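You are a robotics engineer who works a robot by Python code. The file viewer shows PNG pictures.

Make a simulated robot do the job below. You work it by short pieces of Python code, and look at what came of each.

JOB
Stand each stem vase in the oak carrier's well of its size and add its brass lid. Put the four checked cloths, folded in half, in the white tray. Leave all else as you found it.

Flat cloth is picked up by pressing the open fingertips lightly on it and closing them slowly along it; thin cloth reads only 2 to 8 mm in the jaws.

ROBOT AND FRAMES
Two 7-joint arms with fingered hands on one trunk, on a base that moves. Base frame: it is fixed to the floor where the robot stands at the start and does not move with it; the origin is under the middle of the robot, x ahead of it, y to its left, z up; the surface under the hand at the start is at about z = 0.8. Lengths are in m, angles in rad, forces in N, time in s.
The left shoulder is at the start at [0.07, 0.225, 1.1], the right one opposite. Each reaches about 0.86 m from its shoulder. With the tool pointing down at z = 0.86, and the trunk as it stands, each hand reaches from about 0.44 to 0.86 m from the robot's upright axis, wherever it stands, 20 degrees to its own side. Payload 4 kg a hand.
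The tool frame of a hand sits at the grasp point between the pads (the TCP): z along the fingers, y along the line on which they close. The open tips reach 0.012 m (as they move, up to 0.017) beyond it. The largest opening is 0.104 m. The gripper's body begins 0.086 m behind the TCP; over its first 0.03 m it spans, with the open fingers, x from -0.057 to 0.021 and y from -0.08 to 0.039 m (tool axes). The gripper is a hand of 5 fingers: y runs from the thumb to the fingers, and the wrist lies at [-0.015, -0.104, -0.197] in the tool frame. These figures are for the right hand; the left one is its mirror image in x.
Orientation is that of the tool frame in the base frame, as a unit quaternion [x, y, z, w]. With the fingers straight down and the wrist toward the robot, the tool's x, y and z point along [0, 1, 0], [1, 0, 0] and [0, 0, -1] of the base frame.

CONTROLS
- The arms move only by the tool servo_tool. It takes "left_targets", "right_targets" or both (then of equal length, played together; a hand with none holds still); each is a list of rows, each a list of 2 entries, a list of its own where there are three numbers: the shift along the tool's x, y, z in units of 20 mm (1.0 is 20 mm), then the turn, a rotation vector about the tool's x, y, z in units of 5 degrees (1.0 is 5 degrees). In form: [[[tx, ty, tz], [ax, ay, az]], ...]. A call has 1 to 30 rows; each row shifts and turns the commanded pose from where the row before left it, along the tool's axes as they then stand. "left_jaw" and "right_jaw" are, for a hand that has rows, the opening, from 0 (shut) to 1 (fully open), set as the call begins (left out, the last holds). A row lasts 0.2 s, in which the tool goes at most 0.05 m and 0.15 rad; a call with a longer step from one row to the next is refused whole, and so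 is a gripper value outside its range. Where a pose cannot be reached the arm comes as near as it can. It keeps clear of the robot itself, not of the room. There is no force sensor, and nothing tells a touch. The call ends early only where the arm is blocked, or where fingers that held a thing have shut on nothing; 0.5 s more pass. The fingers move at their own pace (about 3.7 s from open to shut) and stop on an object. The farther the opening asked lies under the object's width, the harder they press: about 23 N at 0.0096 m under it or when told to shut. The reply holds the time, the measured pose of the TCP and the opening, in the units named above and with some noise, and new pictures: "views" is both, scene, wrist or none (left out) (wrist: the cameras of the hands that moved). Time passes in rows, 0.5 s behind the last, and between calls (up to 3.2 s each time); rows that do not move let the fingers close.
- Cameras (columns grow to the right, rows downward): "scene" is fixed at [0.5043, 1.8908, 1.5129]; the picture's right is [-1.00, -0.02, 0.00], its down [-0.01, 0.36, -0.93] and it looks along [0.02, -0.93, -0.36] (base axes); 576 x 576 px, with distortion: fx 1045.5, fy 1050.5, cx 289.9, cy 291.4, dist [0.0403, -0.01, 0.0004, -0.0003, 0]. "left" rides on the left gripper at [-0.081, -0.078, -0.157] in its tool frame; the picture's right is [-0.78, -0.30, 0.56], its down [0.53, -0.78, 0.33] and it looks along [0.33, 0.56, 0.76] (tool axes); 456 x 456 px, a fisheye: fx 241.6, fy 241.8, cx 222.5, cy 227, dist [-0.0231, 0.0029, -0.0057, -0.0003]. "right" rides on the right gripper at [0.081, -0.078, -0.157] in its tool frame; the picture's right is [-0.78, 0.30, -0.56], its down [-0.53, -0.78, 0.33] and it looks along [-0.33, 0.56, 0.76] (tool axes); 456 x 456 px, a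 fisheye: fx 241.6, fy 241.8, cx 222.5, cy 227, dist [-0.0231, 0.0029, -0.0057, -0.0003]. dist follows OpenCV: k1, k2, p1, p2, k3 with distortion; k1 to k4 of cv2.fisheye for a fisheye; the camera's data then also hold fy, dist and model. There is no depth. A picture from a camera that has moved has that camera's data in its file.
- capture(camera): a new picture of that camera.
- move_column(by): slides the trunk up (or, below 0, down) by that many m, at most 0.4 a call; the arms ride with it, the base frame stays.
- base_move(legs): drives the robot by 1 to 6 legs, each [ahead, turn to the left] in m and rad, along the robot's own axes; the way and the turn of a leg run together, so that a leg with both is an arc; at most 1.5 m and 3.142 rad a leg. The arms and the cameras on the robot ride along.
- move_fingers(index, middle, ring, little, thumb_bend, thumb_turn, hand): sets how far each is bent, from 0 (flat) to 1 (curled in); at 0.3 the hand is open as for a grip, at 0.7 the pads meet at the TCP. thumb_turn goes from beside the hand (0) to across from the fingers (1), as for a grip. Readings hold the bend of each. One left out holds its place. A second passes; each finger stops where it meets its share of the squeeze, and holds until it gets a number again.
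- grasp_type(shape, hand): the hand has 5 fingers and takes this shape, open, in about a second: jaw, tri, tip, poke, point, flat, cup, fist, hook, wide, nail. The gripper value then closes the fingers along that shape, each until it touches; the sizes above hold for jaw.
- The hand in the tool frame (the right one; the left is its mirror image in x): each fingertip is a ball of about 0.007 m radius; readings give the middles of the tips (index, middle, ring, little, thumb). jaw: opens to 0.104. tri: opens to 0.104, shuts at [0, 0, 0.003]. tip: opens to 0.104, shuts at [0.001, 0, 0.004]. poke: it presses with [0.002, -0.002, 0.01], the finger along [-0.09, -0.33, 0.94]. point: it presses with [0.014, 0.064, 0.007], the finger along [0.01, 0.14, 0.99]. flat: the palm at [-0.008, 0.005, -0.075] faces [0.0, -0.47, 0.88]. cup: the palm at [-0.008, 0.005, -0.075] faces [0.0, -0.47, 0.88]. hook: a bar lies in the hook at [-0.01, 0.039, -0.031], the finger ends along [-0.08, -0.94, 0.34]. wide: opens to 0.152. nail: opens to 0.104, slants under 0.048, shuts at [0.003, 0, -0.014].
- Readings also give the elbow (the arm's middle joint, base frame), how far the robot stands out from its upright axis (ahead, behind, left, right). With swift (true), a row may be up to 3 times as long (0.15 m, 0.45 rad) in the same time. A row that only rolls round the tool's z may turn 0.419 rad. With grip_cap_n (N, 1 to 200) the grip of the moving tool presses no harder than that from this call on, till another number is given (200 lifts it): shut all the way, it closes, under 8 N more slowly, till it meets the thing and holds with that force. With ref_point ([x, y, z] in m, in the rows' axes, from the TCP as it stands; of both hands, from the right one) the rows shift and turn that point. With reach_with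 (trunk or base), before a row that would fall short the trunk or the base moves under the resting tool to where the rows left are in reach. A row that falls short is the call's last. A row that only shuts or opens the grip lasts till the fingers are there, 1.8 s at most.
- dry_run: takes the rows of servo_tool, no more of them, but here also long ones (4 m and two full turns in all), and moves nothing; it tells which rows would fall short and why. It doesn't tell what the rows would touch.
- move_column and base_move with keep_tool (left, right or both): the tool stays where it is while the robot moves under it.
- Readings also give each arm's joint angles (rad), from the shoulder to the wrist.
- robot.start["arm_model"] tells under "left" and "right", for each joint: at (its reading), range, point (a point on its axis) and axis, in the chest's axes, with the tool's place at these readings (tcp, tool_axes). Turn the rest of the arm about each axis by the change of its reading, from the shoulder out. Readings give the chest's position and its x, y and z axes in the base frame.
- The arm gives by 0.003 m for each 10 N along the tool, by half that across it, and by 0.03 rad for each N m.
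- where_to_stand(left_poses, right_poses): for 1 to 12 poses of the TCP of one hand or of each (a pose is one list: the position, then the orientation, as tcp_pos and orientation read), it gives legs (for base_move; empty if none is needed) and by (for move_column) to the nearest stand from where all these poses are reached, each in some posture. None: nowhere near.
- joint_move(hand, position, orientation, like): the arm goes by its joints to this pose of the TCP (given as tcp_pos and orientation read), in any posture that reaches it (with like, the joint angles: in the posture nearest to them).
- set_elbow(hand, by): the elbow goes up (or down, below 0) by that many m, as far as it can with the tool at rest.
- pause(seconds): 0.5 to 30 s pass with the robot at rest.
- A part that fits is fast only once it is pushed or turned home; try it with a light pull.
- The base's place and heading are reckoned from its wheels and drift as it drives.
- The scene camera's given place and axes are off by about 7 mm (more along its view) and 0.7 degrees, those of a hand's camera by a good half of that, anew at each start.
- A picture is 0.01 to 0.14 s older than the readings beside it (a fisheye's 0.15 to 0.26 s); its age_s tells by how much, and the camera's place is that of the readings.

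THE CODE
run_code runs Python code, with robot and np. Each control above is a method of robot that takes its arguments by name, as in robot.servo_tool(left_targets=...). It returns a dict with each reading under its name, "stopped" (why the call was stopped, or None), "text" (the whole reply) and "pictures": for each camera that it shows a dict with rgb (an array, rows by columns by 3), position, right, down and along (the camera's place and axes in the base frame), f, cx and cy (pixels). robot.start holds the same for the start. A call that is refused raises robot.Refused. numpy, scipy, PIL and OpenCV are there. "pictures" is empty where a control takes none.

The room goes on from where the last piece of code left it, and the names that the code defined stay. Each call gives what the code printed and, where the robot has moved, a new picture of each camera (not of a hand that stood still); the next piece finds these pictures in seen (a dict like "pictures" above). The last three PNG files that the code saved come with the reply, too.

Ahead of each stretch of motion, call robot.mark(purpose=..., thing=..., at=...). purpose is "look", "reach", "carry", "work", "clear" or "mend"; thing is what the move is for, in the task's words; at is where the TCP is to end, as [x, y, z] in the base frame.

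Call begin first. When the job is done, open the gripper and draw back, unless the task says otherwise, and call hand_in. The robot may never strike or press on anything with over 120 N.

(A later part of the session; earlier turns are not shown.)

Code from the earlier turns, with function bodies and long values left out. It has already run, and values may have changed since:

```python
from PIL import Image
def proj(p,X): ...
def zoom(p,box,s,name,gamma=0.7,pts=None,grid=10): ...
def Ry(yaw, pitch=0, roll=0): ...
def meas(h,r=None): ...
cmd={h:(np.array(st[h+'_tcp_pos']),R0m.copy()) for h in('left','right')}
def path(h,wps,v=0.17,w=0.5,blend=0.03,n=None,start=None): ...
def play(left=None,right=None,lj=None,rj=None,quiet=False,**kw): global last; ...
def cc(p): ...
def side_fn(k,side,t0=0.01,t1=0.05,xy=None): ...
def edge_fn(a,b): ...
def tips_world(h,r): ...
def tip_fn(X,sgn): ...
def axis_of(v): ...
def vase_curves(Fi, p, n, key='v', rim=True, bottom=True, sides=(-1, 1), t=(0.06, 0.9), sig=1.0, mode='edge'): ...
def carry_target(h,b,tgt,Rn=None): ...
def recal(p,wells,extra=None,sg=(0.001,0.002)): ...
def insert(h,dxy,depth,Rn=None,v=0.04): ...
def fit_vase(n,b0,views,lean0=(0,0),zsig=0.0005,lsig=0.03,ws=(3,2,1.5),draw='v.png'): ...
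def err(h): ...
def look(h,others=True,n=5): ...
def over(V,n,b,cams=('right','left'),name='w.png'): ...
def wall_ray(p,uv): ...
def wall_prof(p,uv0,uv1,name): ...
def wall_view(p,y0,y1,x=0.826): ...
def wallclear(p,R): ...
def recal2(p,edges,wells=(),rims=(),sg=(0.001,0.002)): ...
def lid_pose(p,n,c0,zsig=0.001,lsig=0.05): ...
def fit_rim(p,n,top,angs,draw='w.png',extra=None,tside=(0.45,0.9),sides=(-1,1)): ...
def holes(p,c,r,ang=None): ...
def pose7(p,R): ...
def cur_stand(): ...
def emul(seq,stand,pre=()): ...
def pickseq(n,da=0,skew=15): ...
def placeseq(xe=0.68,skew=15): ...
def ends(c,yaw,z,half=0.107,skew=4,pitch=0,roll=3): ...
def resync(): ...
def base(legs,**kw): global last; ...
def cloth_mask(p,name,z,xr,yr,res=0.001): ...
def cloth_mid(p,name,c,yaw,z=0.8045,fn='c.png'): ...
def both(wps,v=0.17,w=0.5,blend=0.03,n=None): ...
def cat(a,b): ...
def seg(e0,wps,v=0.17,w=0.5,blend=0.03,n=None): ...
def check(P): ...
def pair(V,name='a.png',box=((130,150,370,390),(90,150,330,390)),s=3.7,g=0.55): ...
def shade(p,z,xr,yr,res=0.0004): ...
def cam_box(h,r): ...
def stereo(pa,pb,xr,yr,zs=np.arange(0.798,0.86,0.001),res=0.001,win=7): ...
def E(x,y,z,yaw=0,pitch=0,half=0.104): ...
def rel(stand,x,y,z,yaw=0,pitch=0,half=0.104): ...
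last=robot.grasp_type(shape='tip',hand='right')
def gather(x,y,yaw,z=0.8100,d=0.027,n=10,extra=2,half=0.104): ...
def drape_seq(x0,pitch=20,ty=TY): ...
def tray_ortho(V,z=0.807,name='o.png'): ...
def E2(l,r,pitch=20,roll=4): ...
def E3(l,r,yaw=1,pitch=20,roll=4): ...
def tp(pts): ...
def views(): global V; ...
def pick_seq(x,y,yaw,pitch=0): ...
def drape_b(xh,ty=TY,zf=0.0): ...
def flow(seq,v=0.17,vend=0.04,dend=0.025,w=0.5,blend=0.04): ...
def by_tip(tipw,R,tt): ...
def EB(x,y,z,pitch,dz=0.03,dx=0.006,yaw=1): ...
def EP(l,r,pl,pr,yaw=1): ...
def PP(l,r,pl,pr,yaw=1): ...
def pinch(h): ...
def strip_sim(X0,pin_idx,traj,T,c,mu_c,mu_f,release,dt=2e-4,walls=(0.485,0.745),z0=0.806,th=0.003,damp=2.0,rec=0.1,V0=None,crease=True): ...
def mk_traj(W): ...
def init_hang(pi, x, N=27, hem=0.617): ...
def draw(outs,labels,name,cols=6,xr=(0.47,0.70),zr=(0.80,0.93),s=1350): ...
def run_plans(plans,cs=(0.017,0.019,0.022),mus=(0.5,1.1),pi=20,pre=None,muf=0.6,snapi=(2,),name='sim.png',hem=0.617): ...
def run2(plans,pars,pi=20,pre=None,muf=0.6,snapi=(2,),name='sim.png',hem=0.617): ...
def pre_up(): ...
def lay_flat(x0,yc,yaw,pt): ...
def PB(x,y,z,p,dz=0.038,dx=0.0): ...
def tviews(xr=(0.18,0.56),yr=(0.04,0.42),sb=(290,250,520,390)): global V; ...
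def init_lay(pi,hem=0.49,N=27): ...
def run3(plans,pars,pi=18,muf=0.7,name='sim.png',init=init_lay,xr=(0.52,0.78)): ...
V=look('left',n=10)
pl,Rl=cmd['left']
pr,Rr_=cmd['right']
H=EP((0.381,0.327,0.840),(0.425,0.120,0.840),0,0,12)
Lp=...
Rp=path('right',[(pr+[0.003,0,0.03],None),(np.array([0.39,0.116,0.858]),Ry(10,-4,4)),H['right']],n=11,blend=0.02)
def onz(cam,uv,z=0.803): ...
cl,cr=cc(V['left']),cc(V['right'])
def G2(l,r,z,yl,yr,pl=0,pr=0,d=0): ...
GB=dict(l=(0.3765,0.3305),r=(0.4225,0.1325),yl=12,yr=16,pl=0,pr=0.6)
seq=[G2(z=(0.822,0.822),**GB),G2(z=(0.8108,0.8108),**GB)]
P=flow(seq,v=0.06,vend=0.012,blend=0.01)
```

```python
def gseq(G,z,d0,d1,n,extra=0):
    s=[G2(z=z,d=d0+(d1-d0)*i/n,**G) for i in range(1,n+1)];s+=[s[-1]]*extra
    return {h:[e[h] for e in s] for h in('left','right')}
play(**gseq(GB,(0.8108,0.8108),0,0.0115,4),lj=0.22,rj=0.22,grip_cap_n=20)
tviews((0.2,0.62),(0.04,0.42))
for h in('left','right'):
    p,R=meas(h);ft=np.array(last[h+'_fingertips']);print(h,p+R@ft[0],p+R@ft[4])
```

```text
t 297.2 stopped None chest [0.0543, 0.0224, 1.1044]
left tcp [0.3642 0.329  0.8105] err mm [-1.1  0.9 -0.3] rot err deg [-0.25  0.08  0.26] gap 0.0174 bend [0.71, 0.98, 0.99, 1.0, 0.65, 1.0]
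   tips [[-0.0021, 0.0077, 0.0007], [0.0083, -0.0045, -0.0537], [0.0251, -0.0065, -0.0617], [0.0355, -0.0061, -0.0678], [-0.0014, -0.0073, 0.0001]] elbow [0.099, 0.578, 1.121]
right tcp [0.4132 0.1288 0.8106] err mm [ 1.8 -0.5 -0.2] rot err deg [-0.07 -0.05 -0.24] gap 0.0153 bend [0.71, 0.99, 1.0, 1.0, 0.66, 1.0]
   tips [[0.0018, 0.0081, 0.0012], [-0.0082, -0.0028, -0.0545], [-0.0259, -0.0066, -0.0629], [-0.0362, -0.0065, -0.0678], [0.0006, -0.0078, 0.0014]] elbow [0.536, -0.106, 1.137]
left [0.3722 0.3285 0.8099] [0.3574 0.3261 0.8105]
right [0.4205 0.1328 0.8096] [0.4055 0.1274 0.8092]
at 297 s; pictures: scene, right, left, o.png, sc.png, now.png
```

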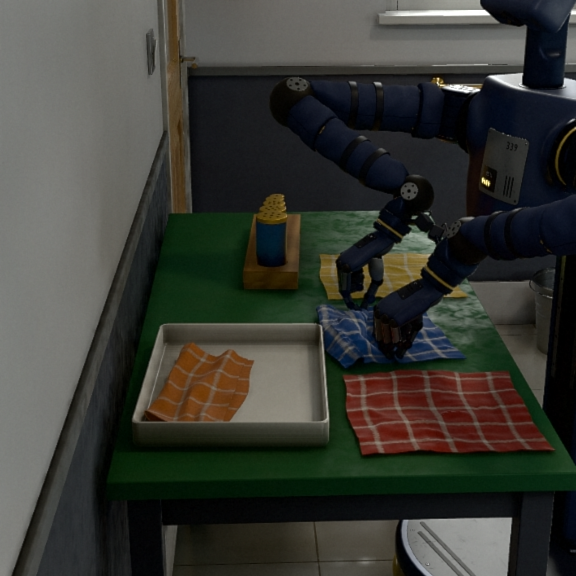

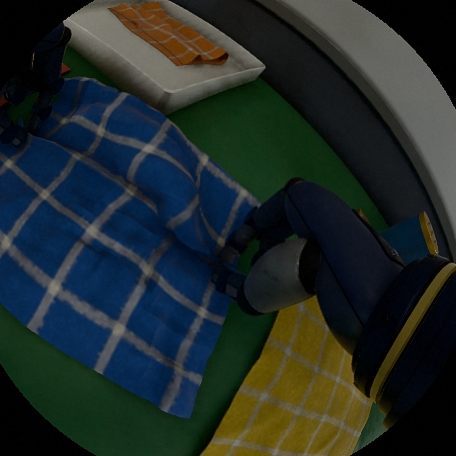

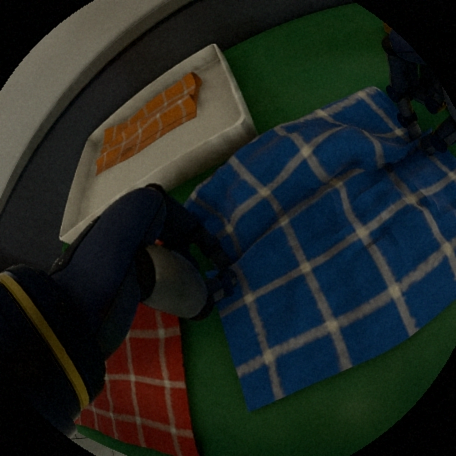

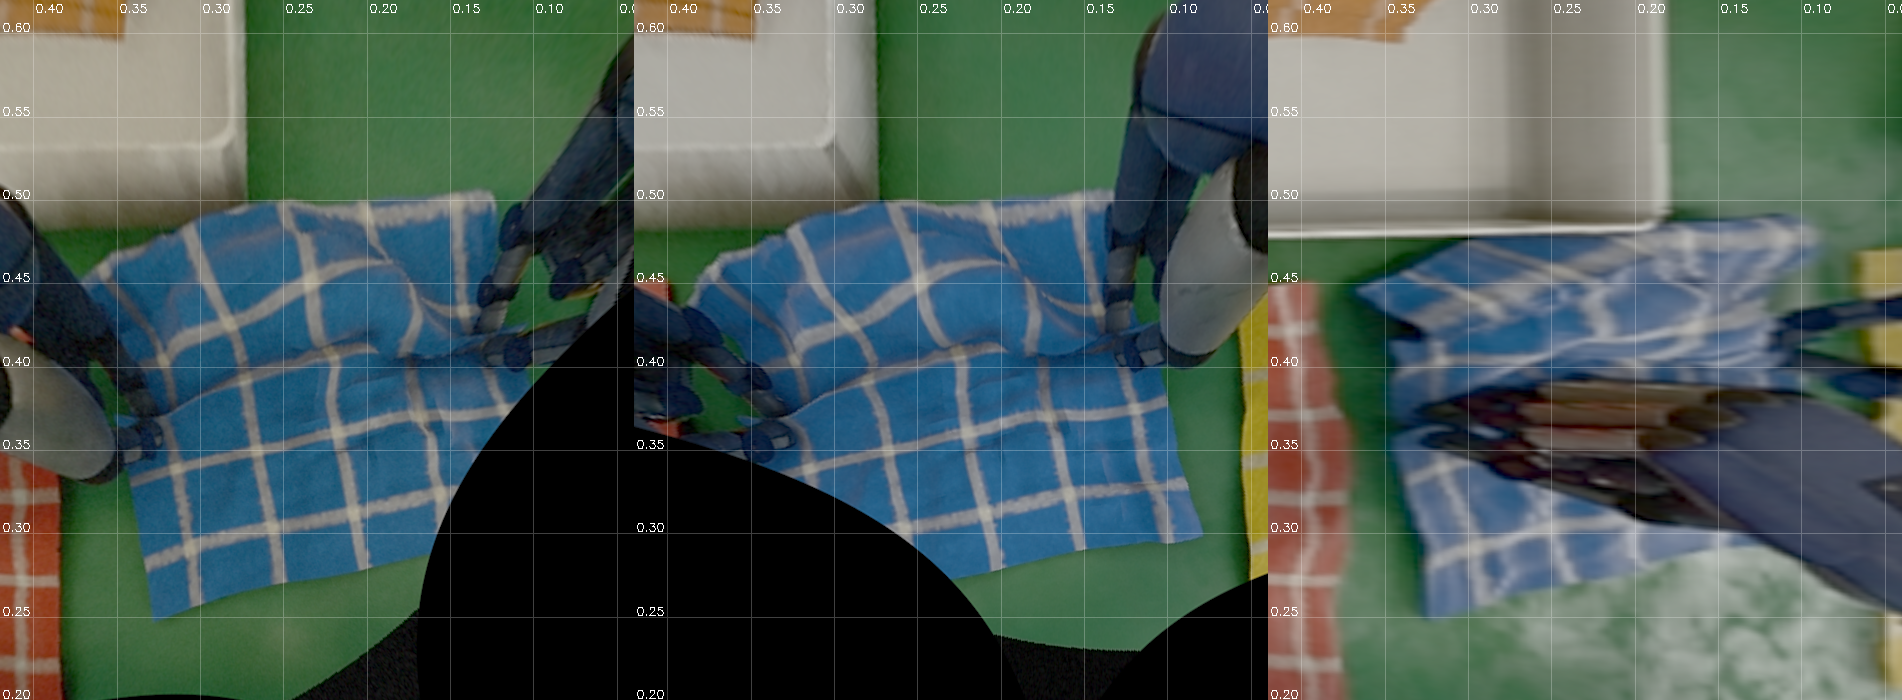

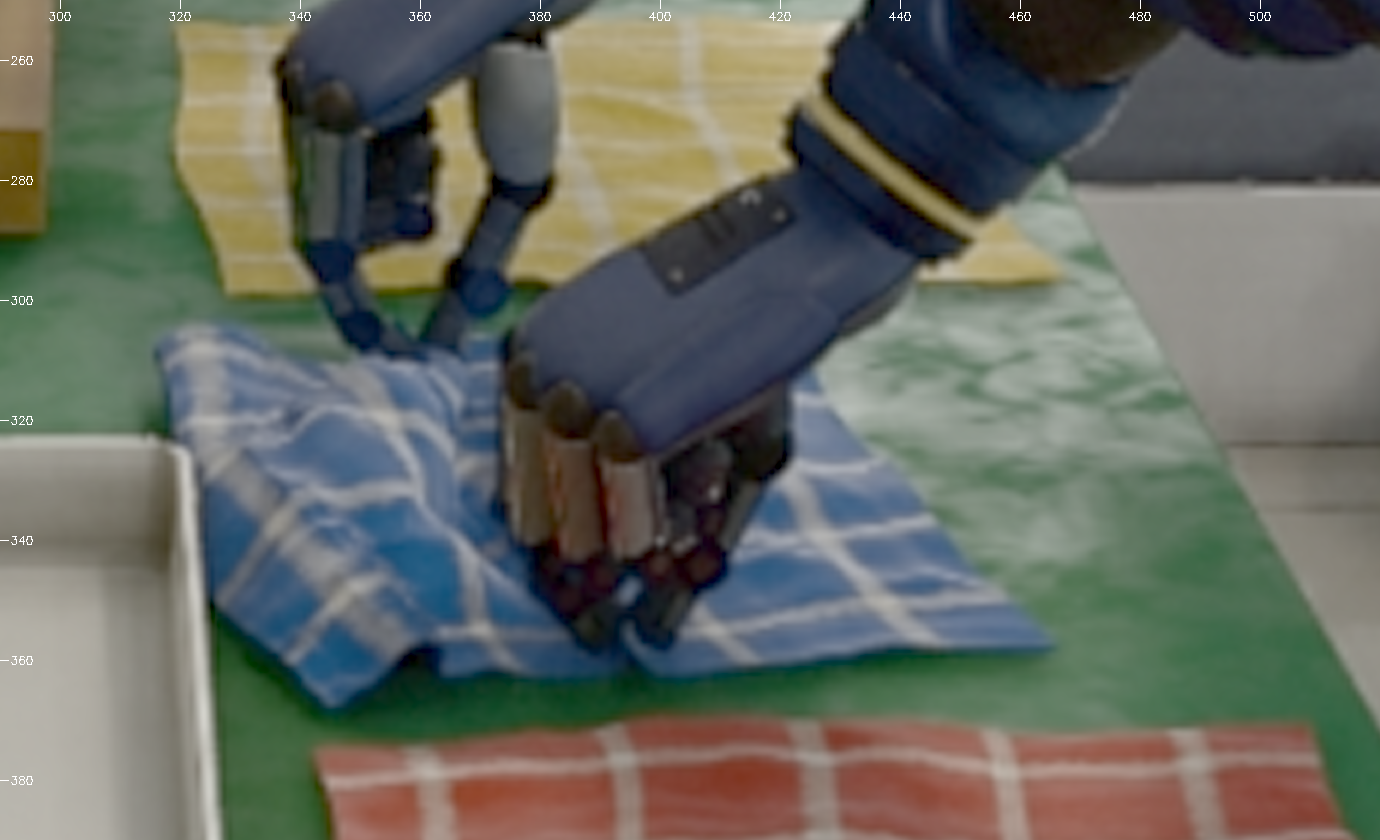

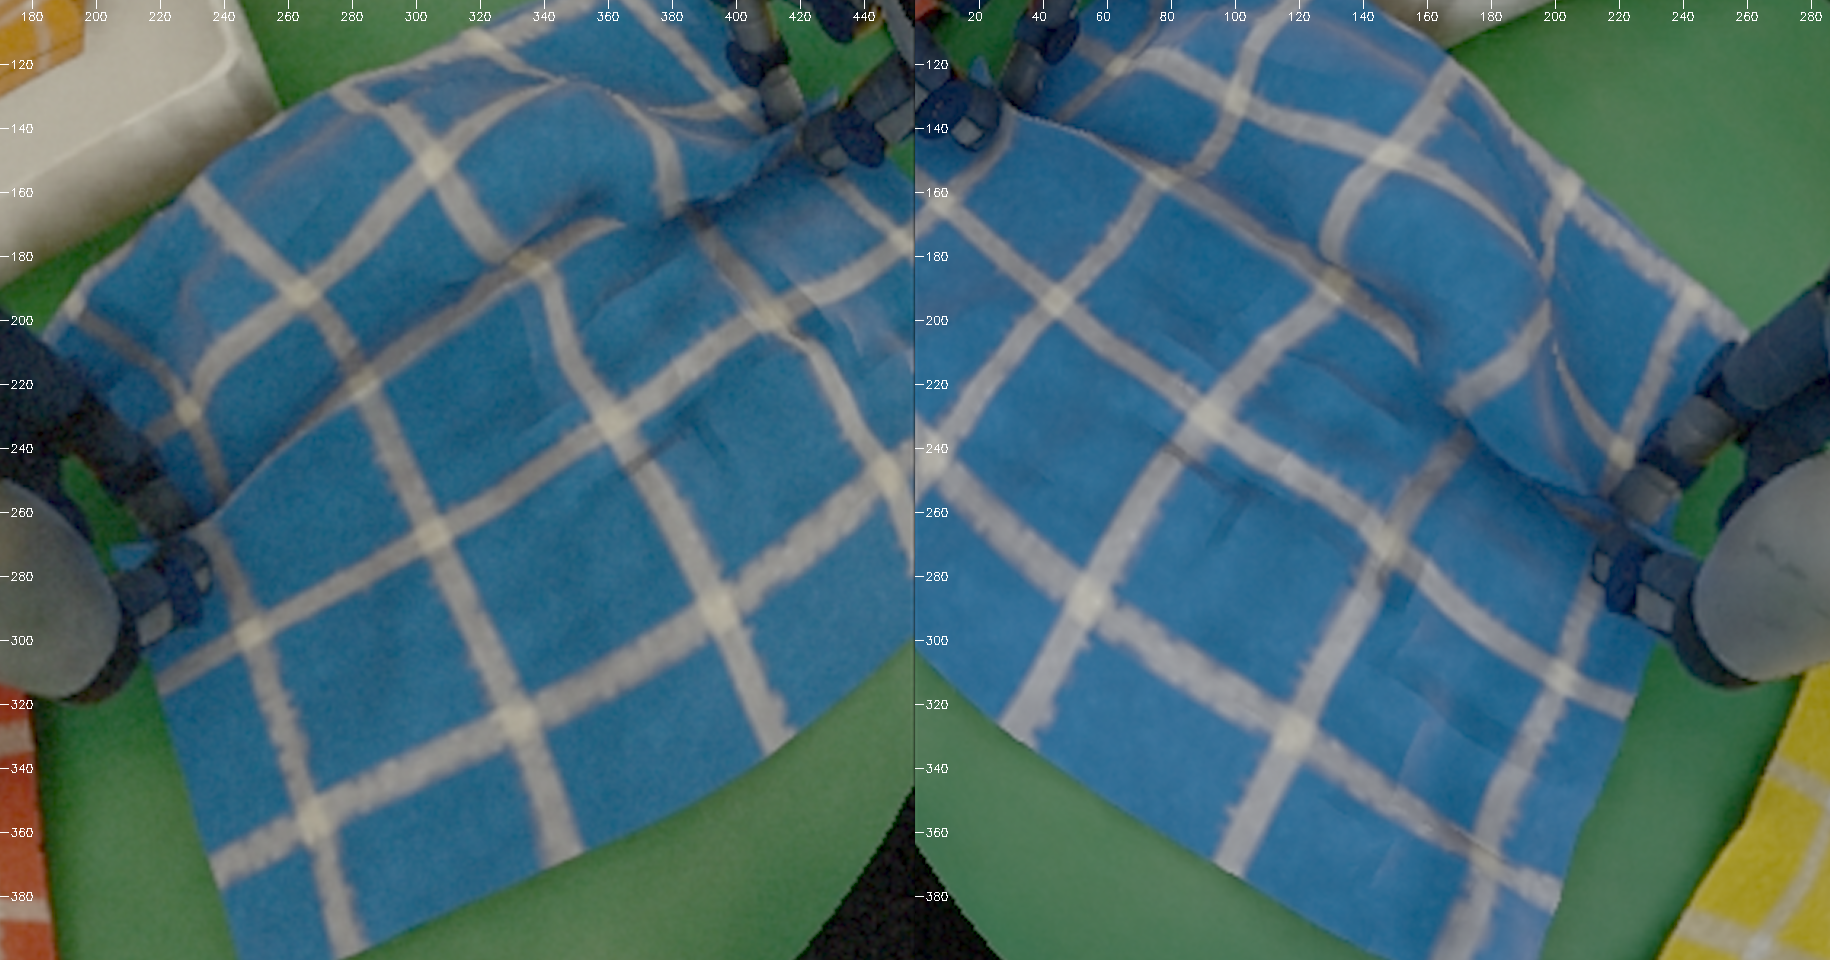

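```python
V=look('left',n=10)
Image.fromarray(np.vstack([np.hstack([zoom(V['left'],(190,205,290,315),7,None,0.4,grid=10),zoom(V['right'],(0,95,100,205),7,None,0.4,grid=10)]),np.hstack([zoom(V['left'],(356,90,456,200),7,None,0.4,grid=10),zoom(V['right'],(170,215,270,325),7,None,0.4,grid=10)])])).save('now.png')
tp({'s4x1':((248,298),(9,163)),'s2x1':((228,228),(63,119)),'s4x5':((452,175),(202,313)),'s2x5':((399,131),(221,242)),'s3x2':((282,219),(77,155)),'s3x3':((337,183),(132,188))})
print(pinch('left'),pinch('right'))
```

```text
s4x1 [0.3393 0.3152 0.8021] [array([-0.1, -0.3]), array([-0.2,  0.2])]
s2x1 [0.4008 0.3201 0.8094] [array([-0.1, -0.3]), array([-0.2,  0.2])]
s4x5 [0.3733 0.1199 0.8056] [array([0.1, 0.2]), array([ 0.2, -0.2])]
s2x5 [0.4332 0.1416 0.8042] [array([0., 0.]), array([ 0., -0.])]
s3x2 [0.3857 0.2714 0.8177] [array([0.2, 0.4]), array([ 0.2, -0.3])]
s3x3 [0.4016 0.2222 0.8142] [array([-0.7, -1.5]), array([-1.1,  1.3])]
[0.3648 0.3273 0.8102] [0.413  0.1301 0.8094]
at 297 s; pictures: now.png
```

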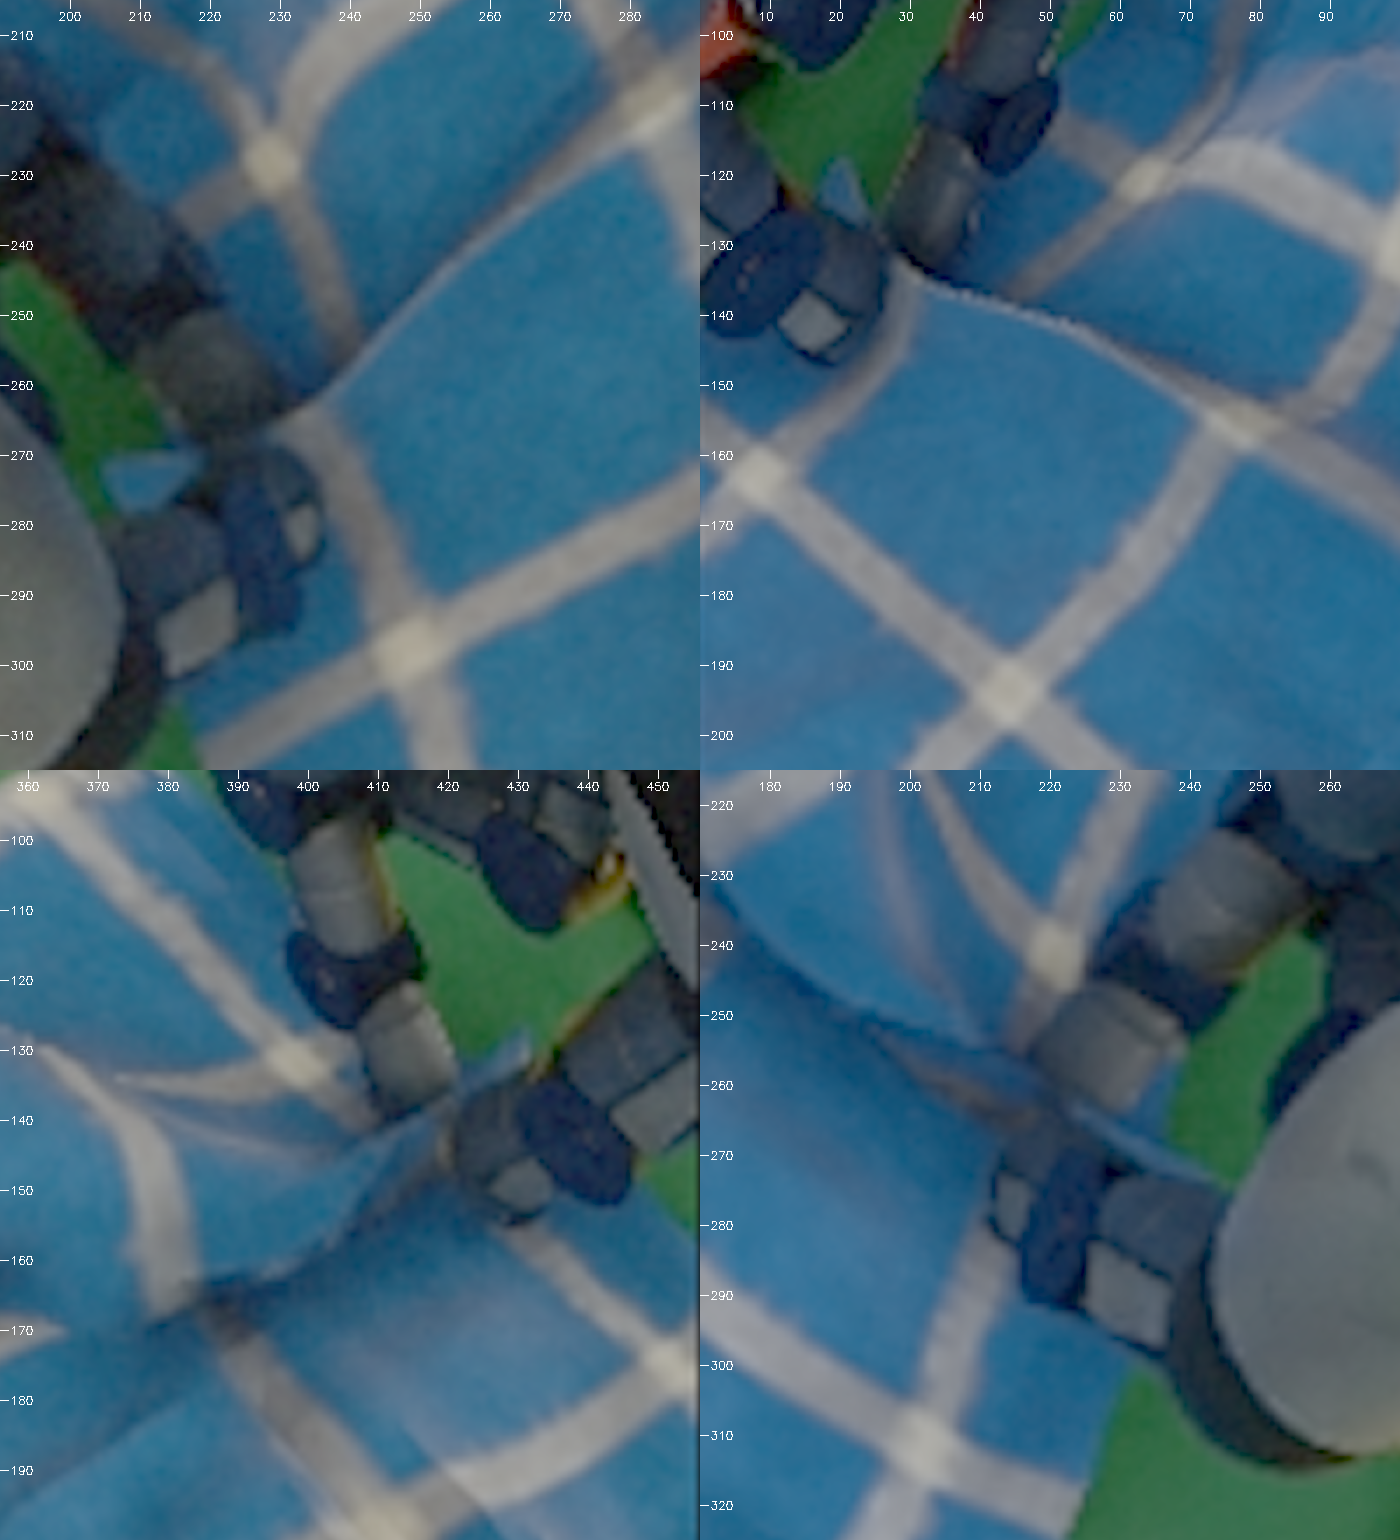

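```python
robot.mark(purpose='mend',thing='blue checked cloth',at=[0.400,0.125,0.811])
pr,Rr_=cmd['right'];u16=np.array([np.cos(np.radians(16)),np.sin(np.radians(16)),0])
Rn=Ry(16,0,4)
rows=[(pr+[0,0,0.004]-0.002*u16,Rn),(pr+[0,0,0.006]-0.006*u16,Rn),(pr+[0,0,0.006]-0.010*u16,Rn),(pr+[0,0,0.006]-0.013*u16,Rn),(pr+[0,0,0.006]-0.013*u16,Rn)]
play(right=rows,rj=0.3)
def tipsw():
    for h in('left','right'):
        p,R=meas(h);ft=np.array(last[h+'_fingertips']);print(h,'index',p+R@ft[0],'thumb',p+R@ft[4])
def closeups():
    global V
    V=look('left',n=8)
    Image.fromarray(np.vstack([np.hstack([zoom(V['left'],(180,205,290,335),6.5,None,0.4,grid=10),zoom(V['right'],(0,80,110,210),6.5,None,0.4,grid=10)]),np.hstack([zoom(V['left'],(346,80,456,210),6.5,None,0.4,grid=10),zoom(V['right'],(165,205,275,335),6.5,None,0.4,grid=10)])])).save('now.png')
closeups();tipsw()
```

```text
t 298.8 stopped None chest [0.0542, 0.0223, 1.1043]
right tcp [0.4003 0.1246 0.8159] err mm [ 1.4 -1.1 -0.9] rot err deg [ 0.03 -0.14 -0.23] gap 0.0333 bend [0.57, 0.93, 0.95, 0.96, 0.56, 1.0]
   tips [[-0.0005, 0.0229, 0.0039], [-0.0088, -0.004, -0.0483], [-0.0245, -0.0072, -0.0544], [-0.0371, -0.0092, -0.0622], [0.0003, -0.0229, 0.0018]] elbow [0.536, -0.101, 1.136]
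left index [0.3728 0.3294 0.8086] thumb [0.3556 0.3268 0.8094]
right index [0.4224 0.1306 0.812 ] thumb [0.3782 0.1188 0.8141]
at 299 s; pictures: scene, right, left, now.png
```

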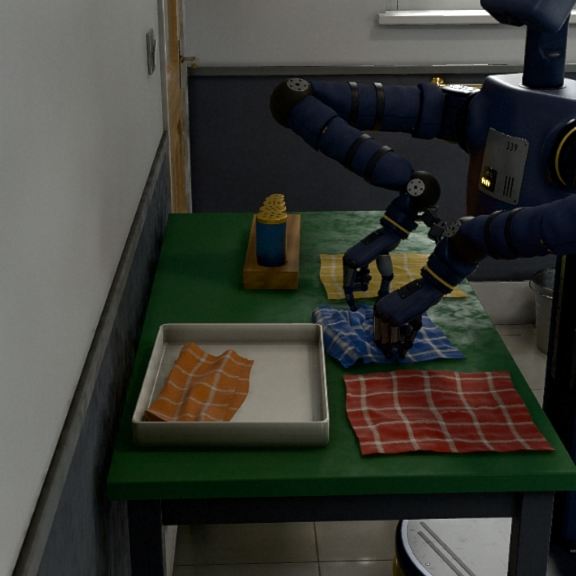

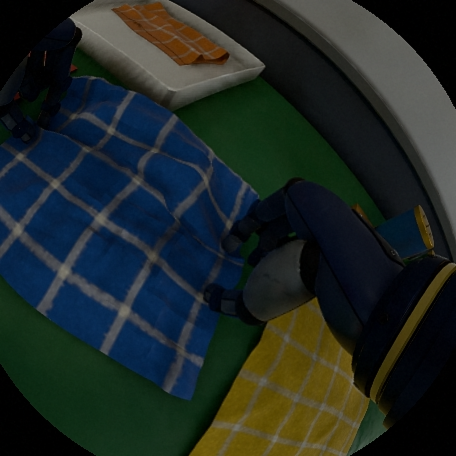

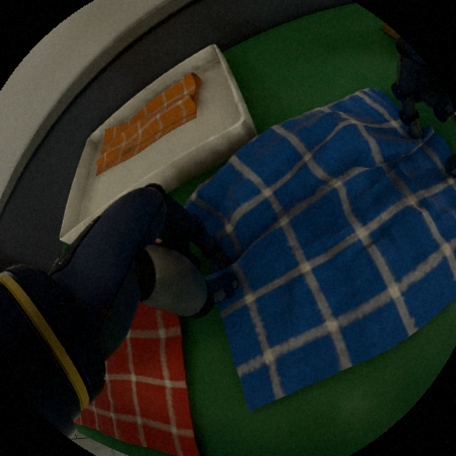

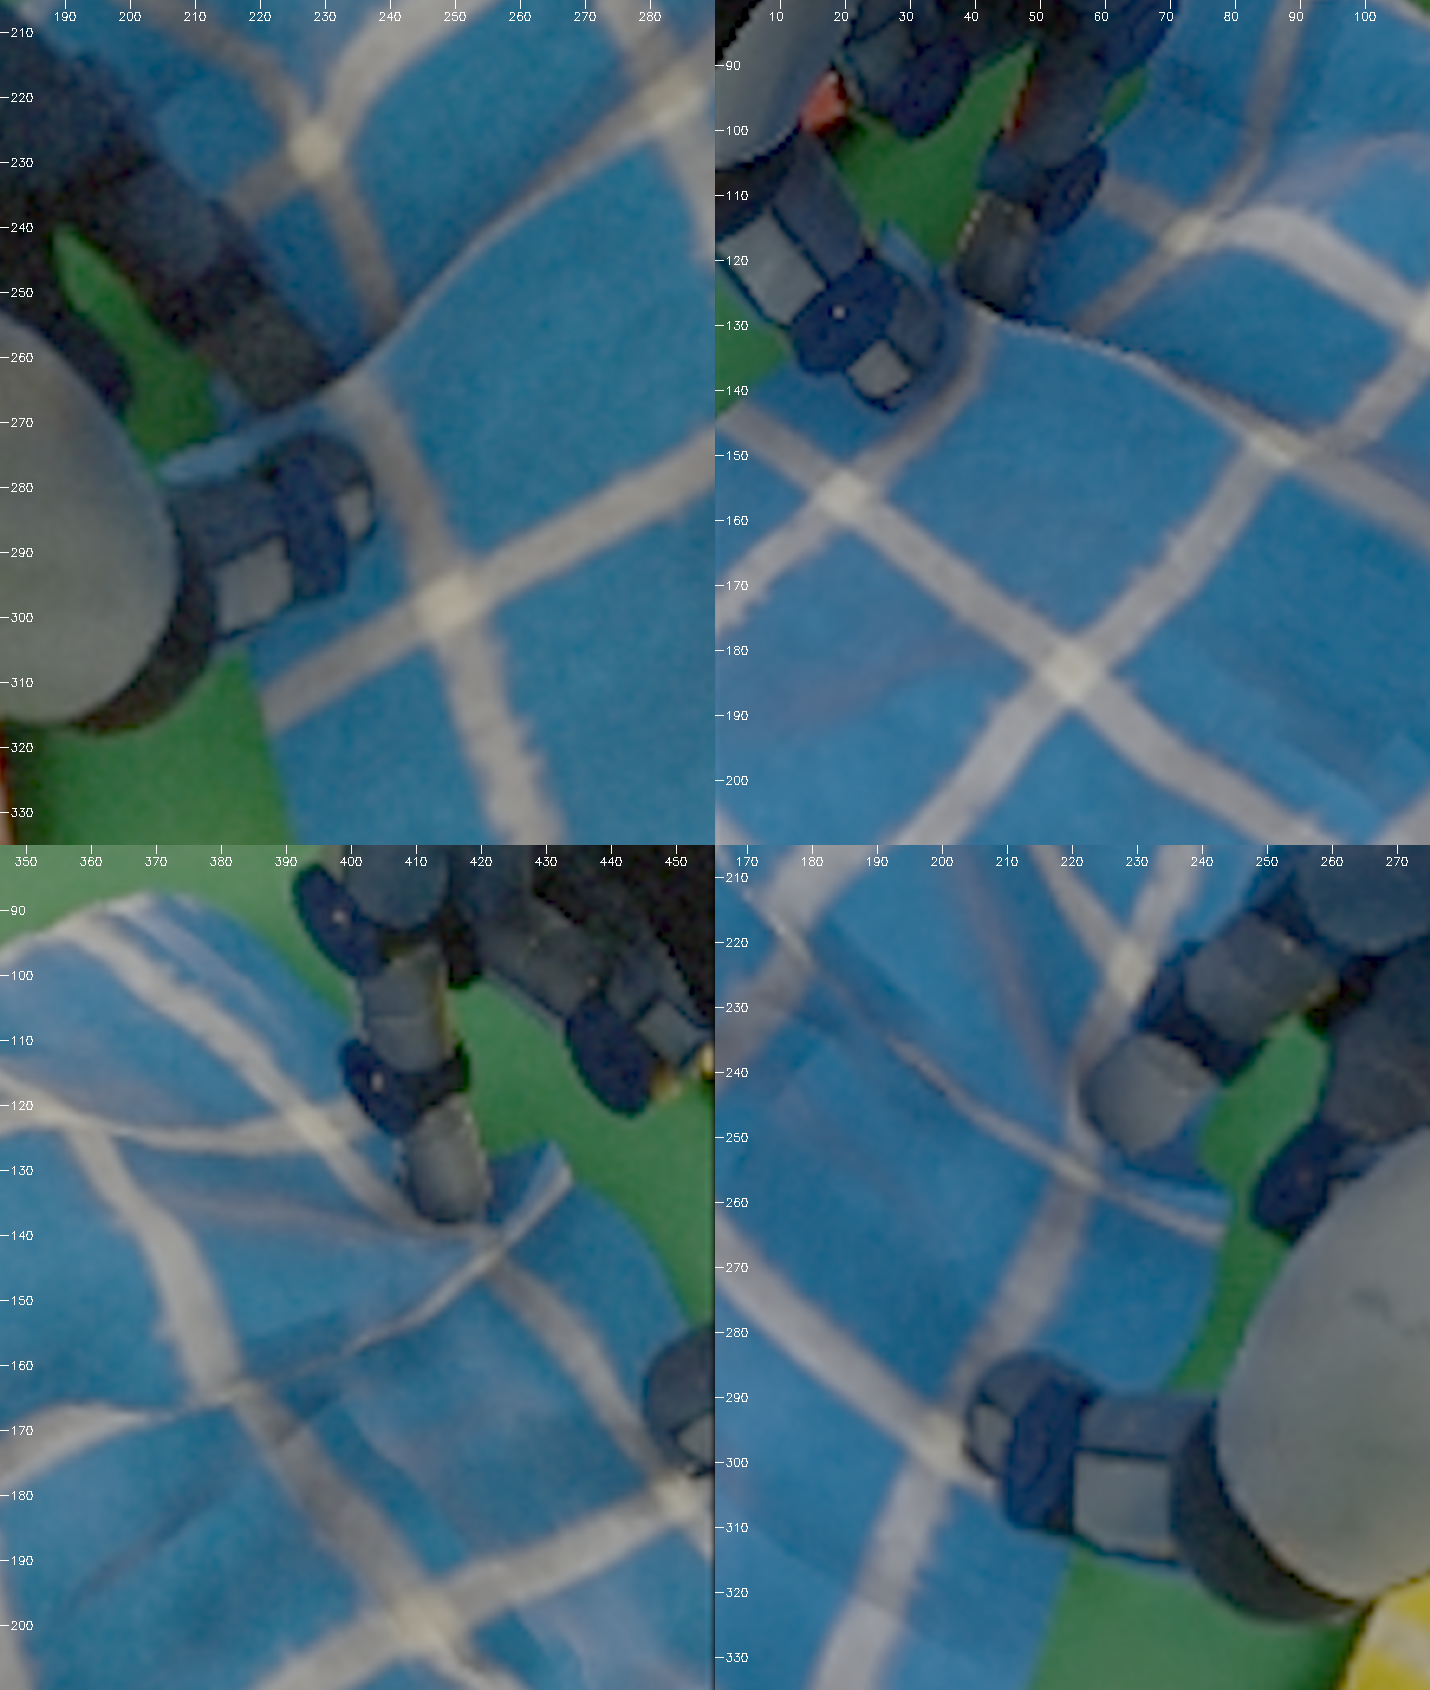

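```python
tp({'s4x5':((450.5,181),(200.5,297)),'s2x5':((395,123),(229,224)),'s3x5':((420,143),(221,255))})
```

```text
s4x5 [0.3726 0.1211 0.801 ] [array([-0.4, -1.1]), array([-0.8,  0.8])]
s2x5 [0.4406 0.1416 0.8089] [array([-0.2, -0.4]), array([-0.3,  0.3])]
s3x5 [0.4143 0.1291 0.8037] [array([-0. , -0.1]), array([-0.1,  0.1])]
at 299 s; pictures: none, as the robot has not moved
```

```python
robot.mark(purpose='reach',thing='blue checked cloth',at=[0.389,0.125,0.812])
v16=np.array([-u16[1],u16[0],0])
pr=cmd['right'][0].copy();c0=pr+0.0045*u16+0.002*v16;c0[2]=0.8116
Rn=Ry(16,0.6,4)
play(right=[((pr+c0)/2+0.001*u16,Rn),(c0,Rn)])
tipsw()
rows=[(c0-d*u16,Rn) for d in(0.004,0.008,0.011,0.0135,0.015,0.0155,0.0155,0.0155)]
pl,Rl=cmd['left'];pl=pl.copy();pl[2]=0.8122
play(right=rows,left=[(pl,Rl)],lj=0,rj=0,grip_cap_n=20)
closeups();tipsw()
```

```text
t 299.7 stopped None chest [0.0537, 0.0221, 1.1044]
right tcp [0.403  0.1277 0.8122] err mm [ 0.3 -1.2  0.6] rot err deg [-0.07 -0.05 -0.08] gap 0.0305 bend [0.61, 0.94, 0.96, 0.97, 0.57, 1.0]
   tips [[-0.0005, 0.0188, 0.0031], [-0.0095, -0.0041, -0.0487], [-0.0243, -0.0065, -0.057], [-0.0356, -0.0088, -0.0631], [0.0003, -0.0229, 0.0018]] elbow [0.536, -0.099, 1.133]
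left index [0.3725 0.3292 0.8086] thumb [0.3548 0.3266 0.8089]
right index [0.4212 0.1326 0.8093] thumb [0.3809 0.1218 0.8102]
t 301.7 stopped None chest [0.0542, 0.0228, 1.1034]
left tcp [0.3637 0.3293 0.8113] err mm [-1.6  1.2 -0.9] rot err deg [-0.17  0.16  0.1 ] gap 0.0088 bend [0.71, 1.0, 1.0, 1.0, 0.68, 1.0]
   tips [[-0.0025, 0.0072, 0.0021], [0.0081, -0.0017, -0.058], [0.0258, -0.0048, -0.0658], [0.0368, -0.0051, -0.0703], [-0.0006, -0.0067, 0.0004]] elbow [0.098, 0.578, 1.121]
right tcp [0.3904 0.1255 0.8123] err mm [2.6 0.9 0.7] rot err deg [ 0.23 -0.41 -0.26] gap 0.0087 bend [0.7, 1.0, 1.0, 1.0, 0.68, 1.0]
   tips [[0.0024, 0.0078, 0.003], [-0.0083, -0.001, -0.0596], [-0.0249, -0.0044, -0.0644], [-0.0376, -0.0051, -0.0706], [-0.0034, -0.0053, 0.0008]] elbow [0.533, -0.087, 1.13]
left index [0.3713 0.3282 0.8094] thumb [0.3573 0.3273 0.811 ]
right index [0.3972 0.1301 0.8096] thumb [0.3862 0.1209 0.8112]
at 302 s; pictures: scene, right, left, now.png
```

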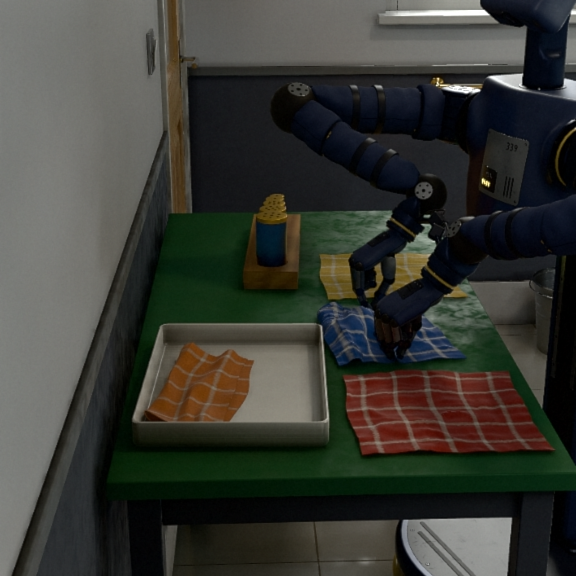

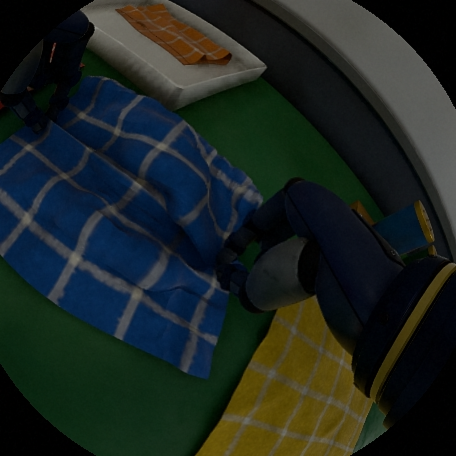

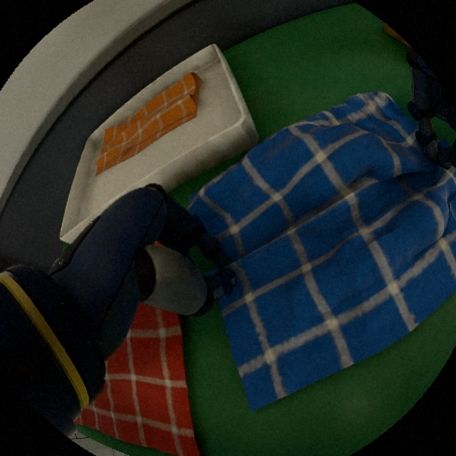

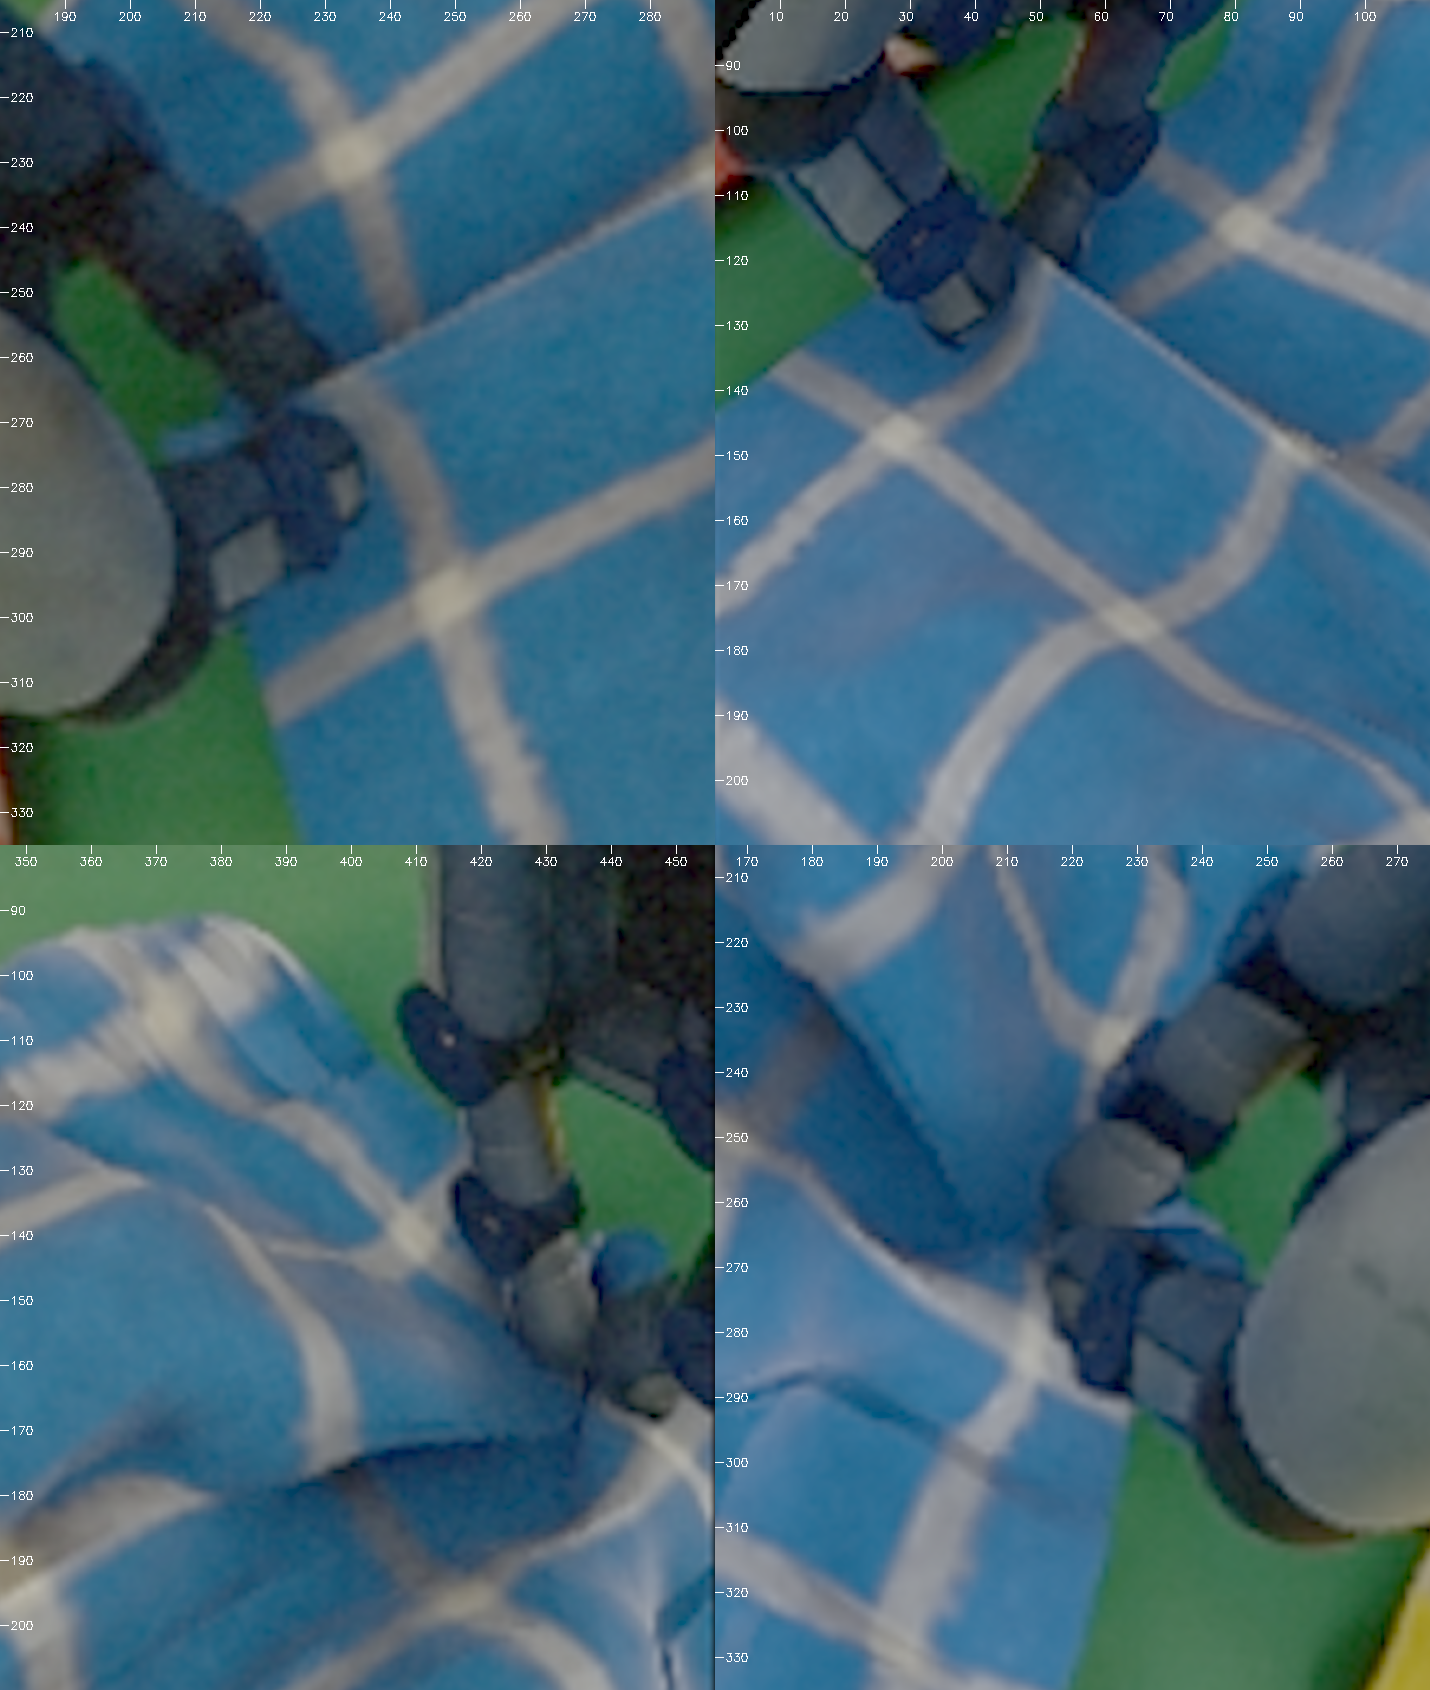

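```python
tp({'s4x5':((448.5,172),(214,283)),'s2x5':((409,140),(225.5,236)),'s4x1':((248,298),(28,147)),'s2x1':((233,229),(81.5,115))})
print(pinch('left'),pinch('right'))
tviews((0.2,0.62),(0.04,0.42))
```

```text
s4x5 [0.3762 0.1228 0.8073] [array([-0., -0.]), array([-0.,  0.])]
s2x5 [0.421  0.1378 0.8031] [array([0. , 0.1]), array([ 0., -0.])]
s4x1 [0.3387 0.315  0.804 ] [array([-0. , -0.4]), array([-0.3,  0.2])]
s2x1 [0.4022 0.3195 0.8019] [array([-0. , -0.1]), array([-0.1,  0.1])]
[0.3643 0.3278 0.8102] [0.3917 0.1255 0.8104]
at 302 s; pictures: o.png, sc.png, now.png
```

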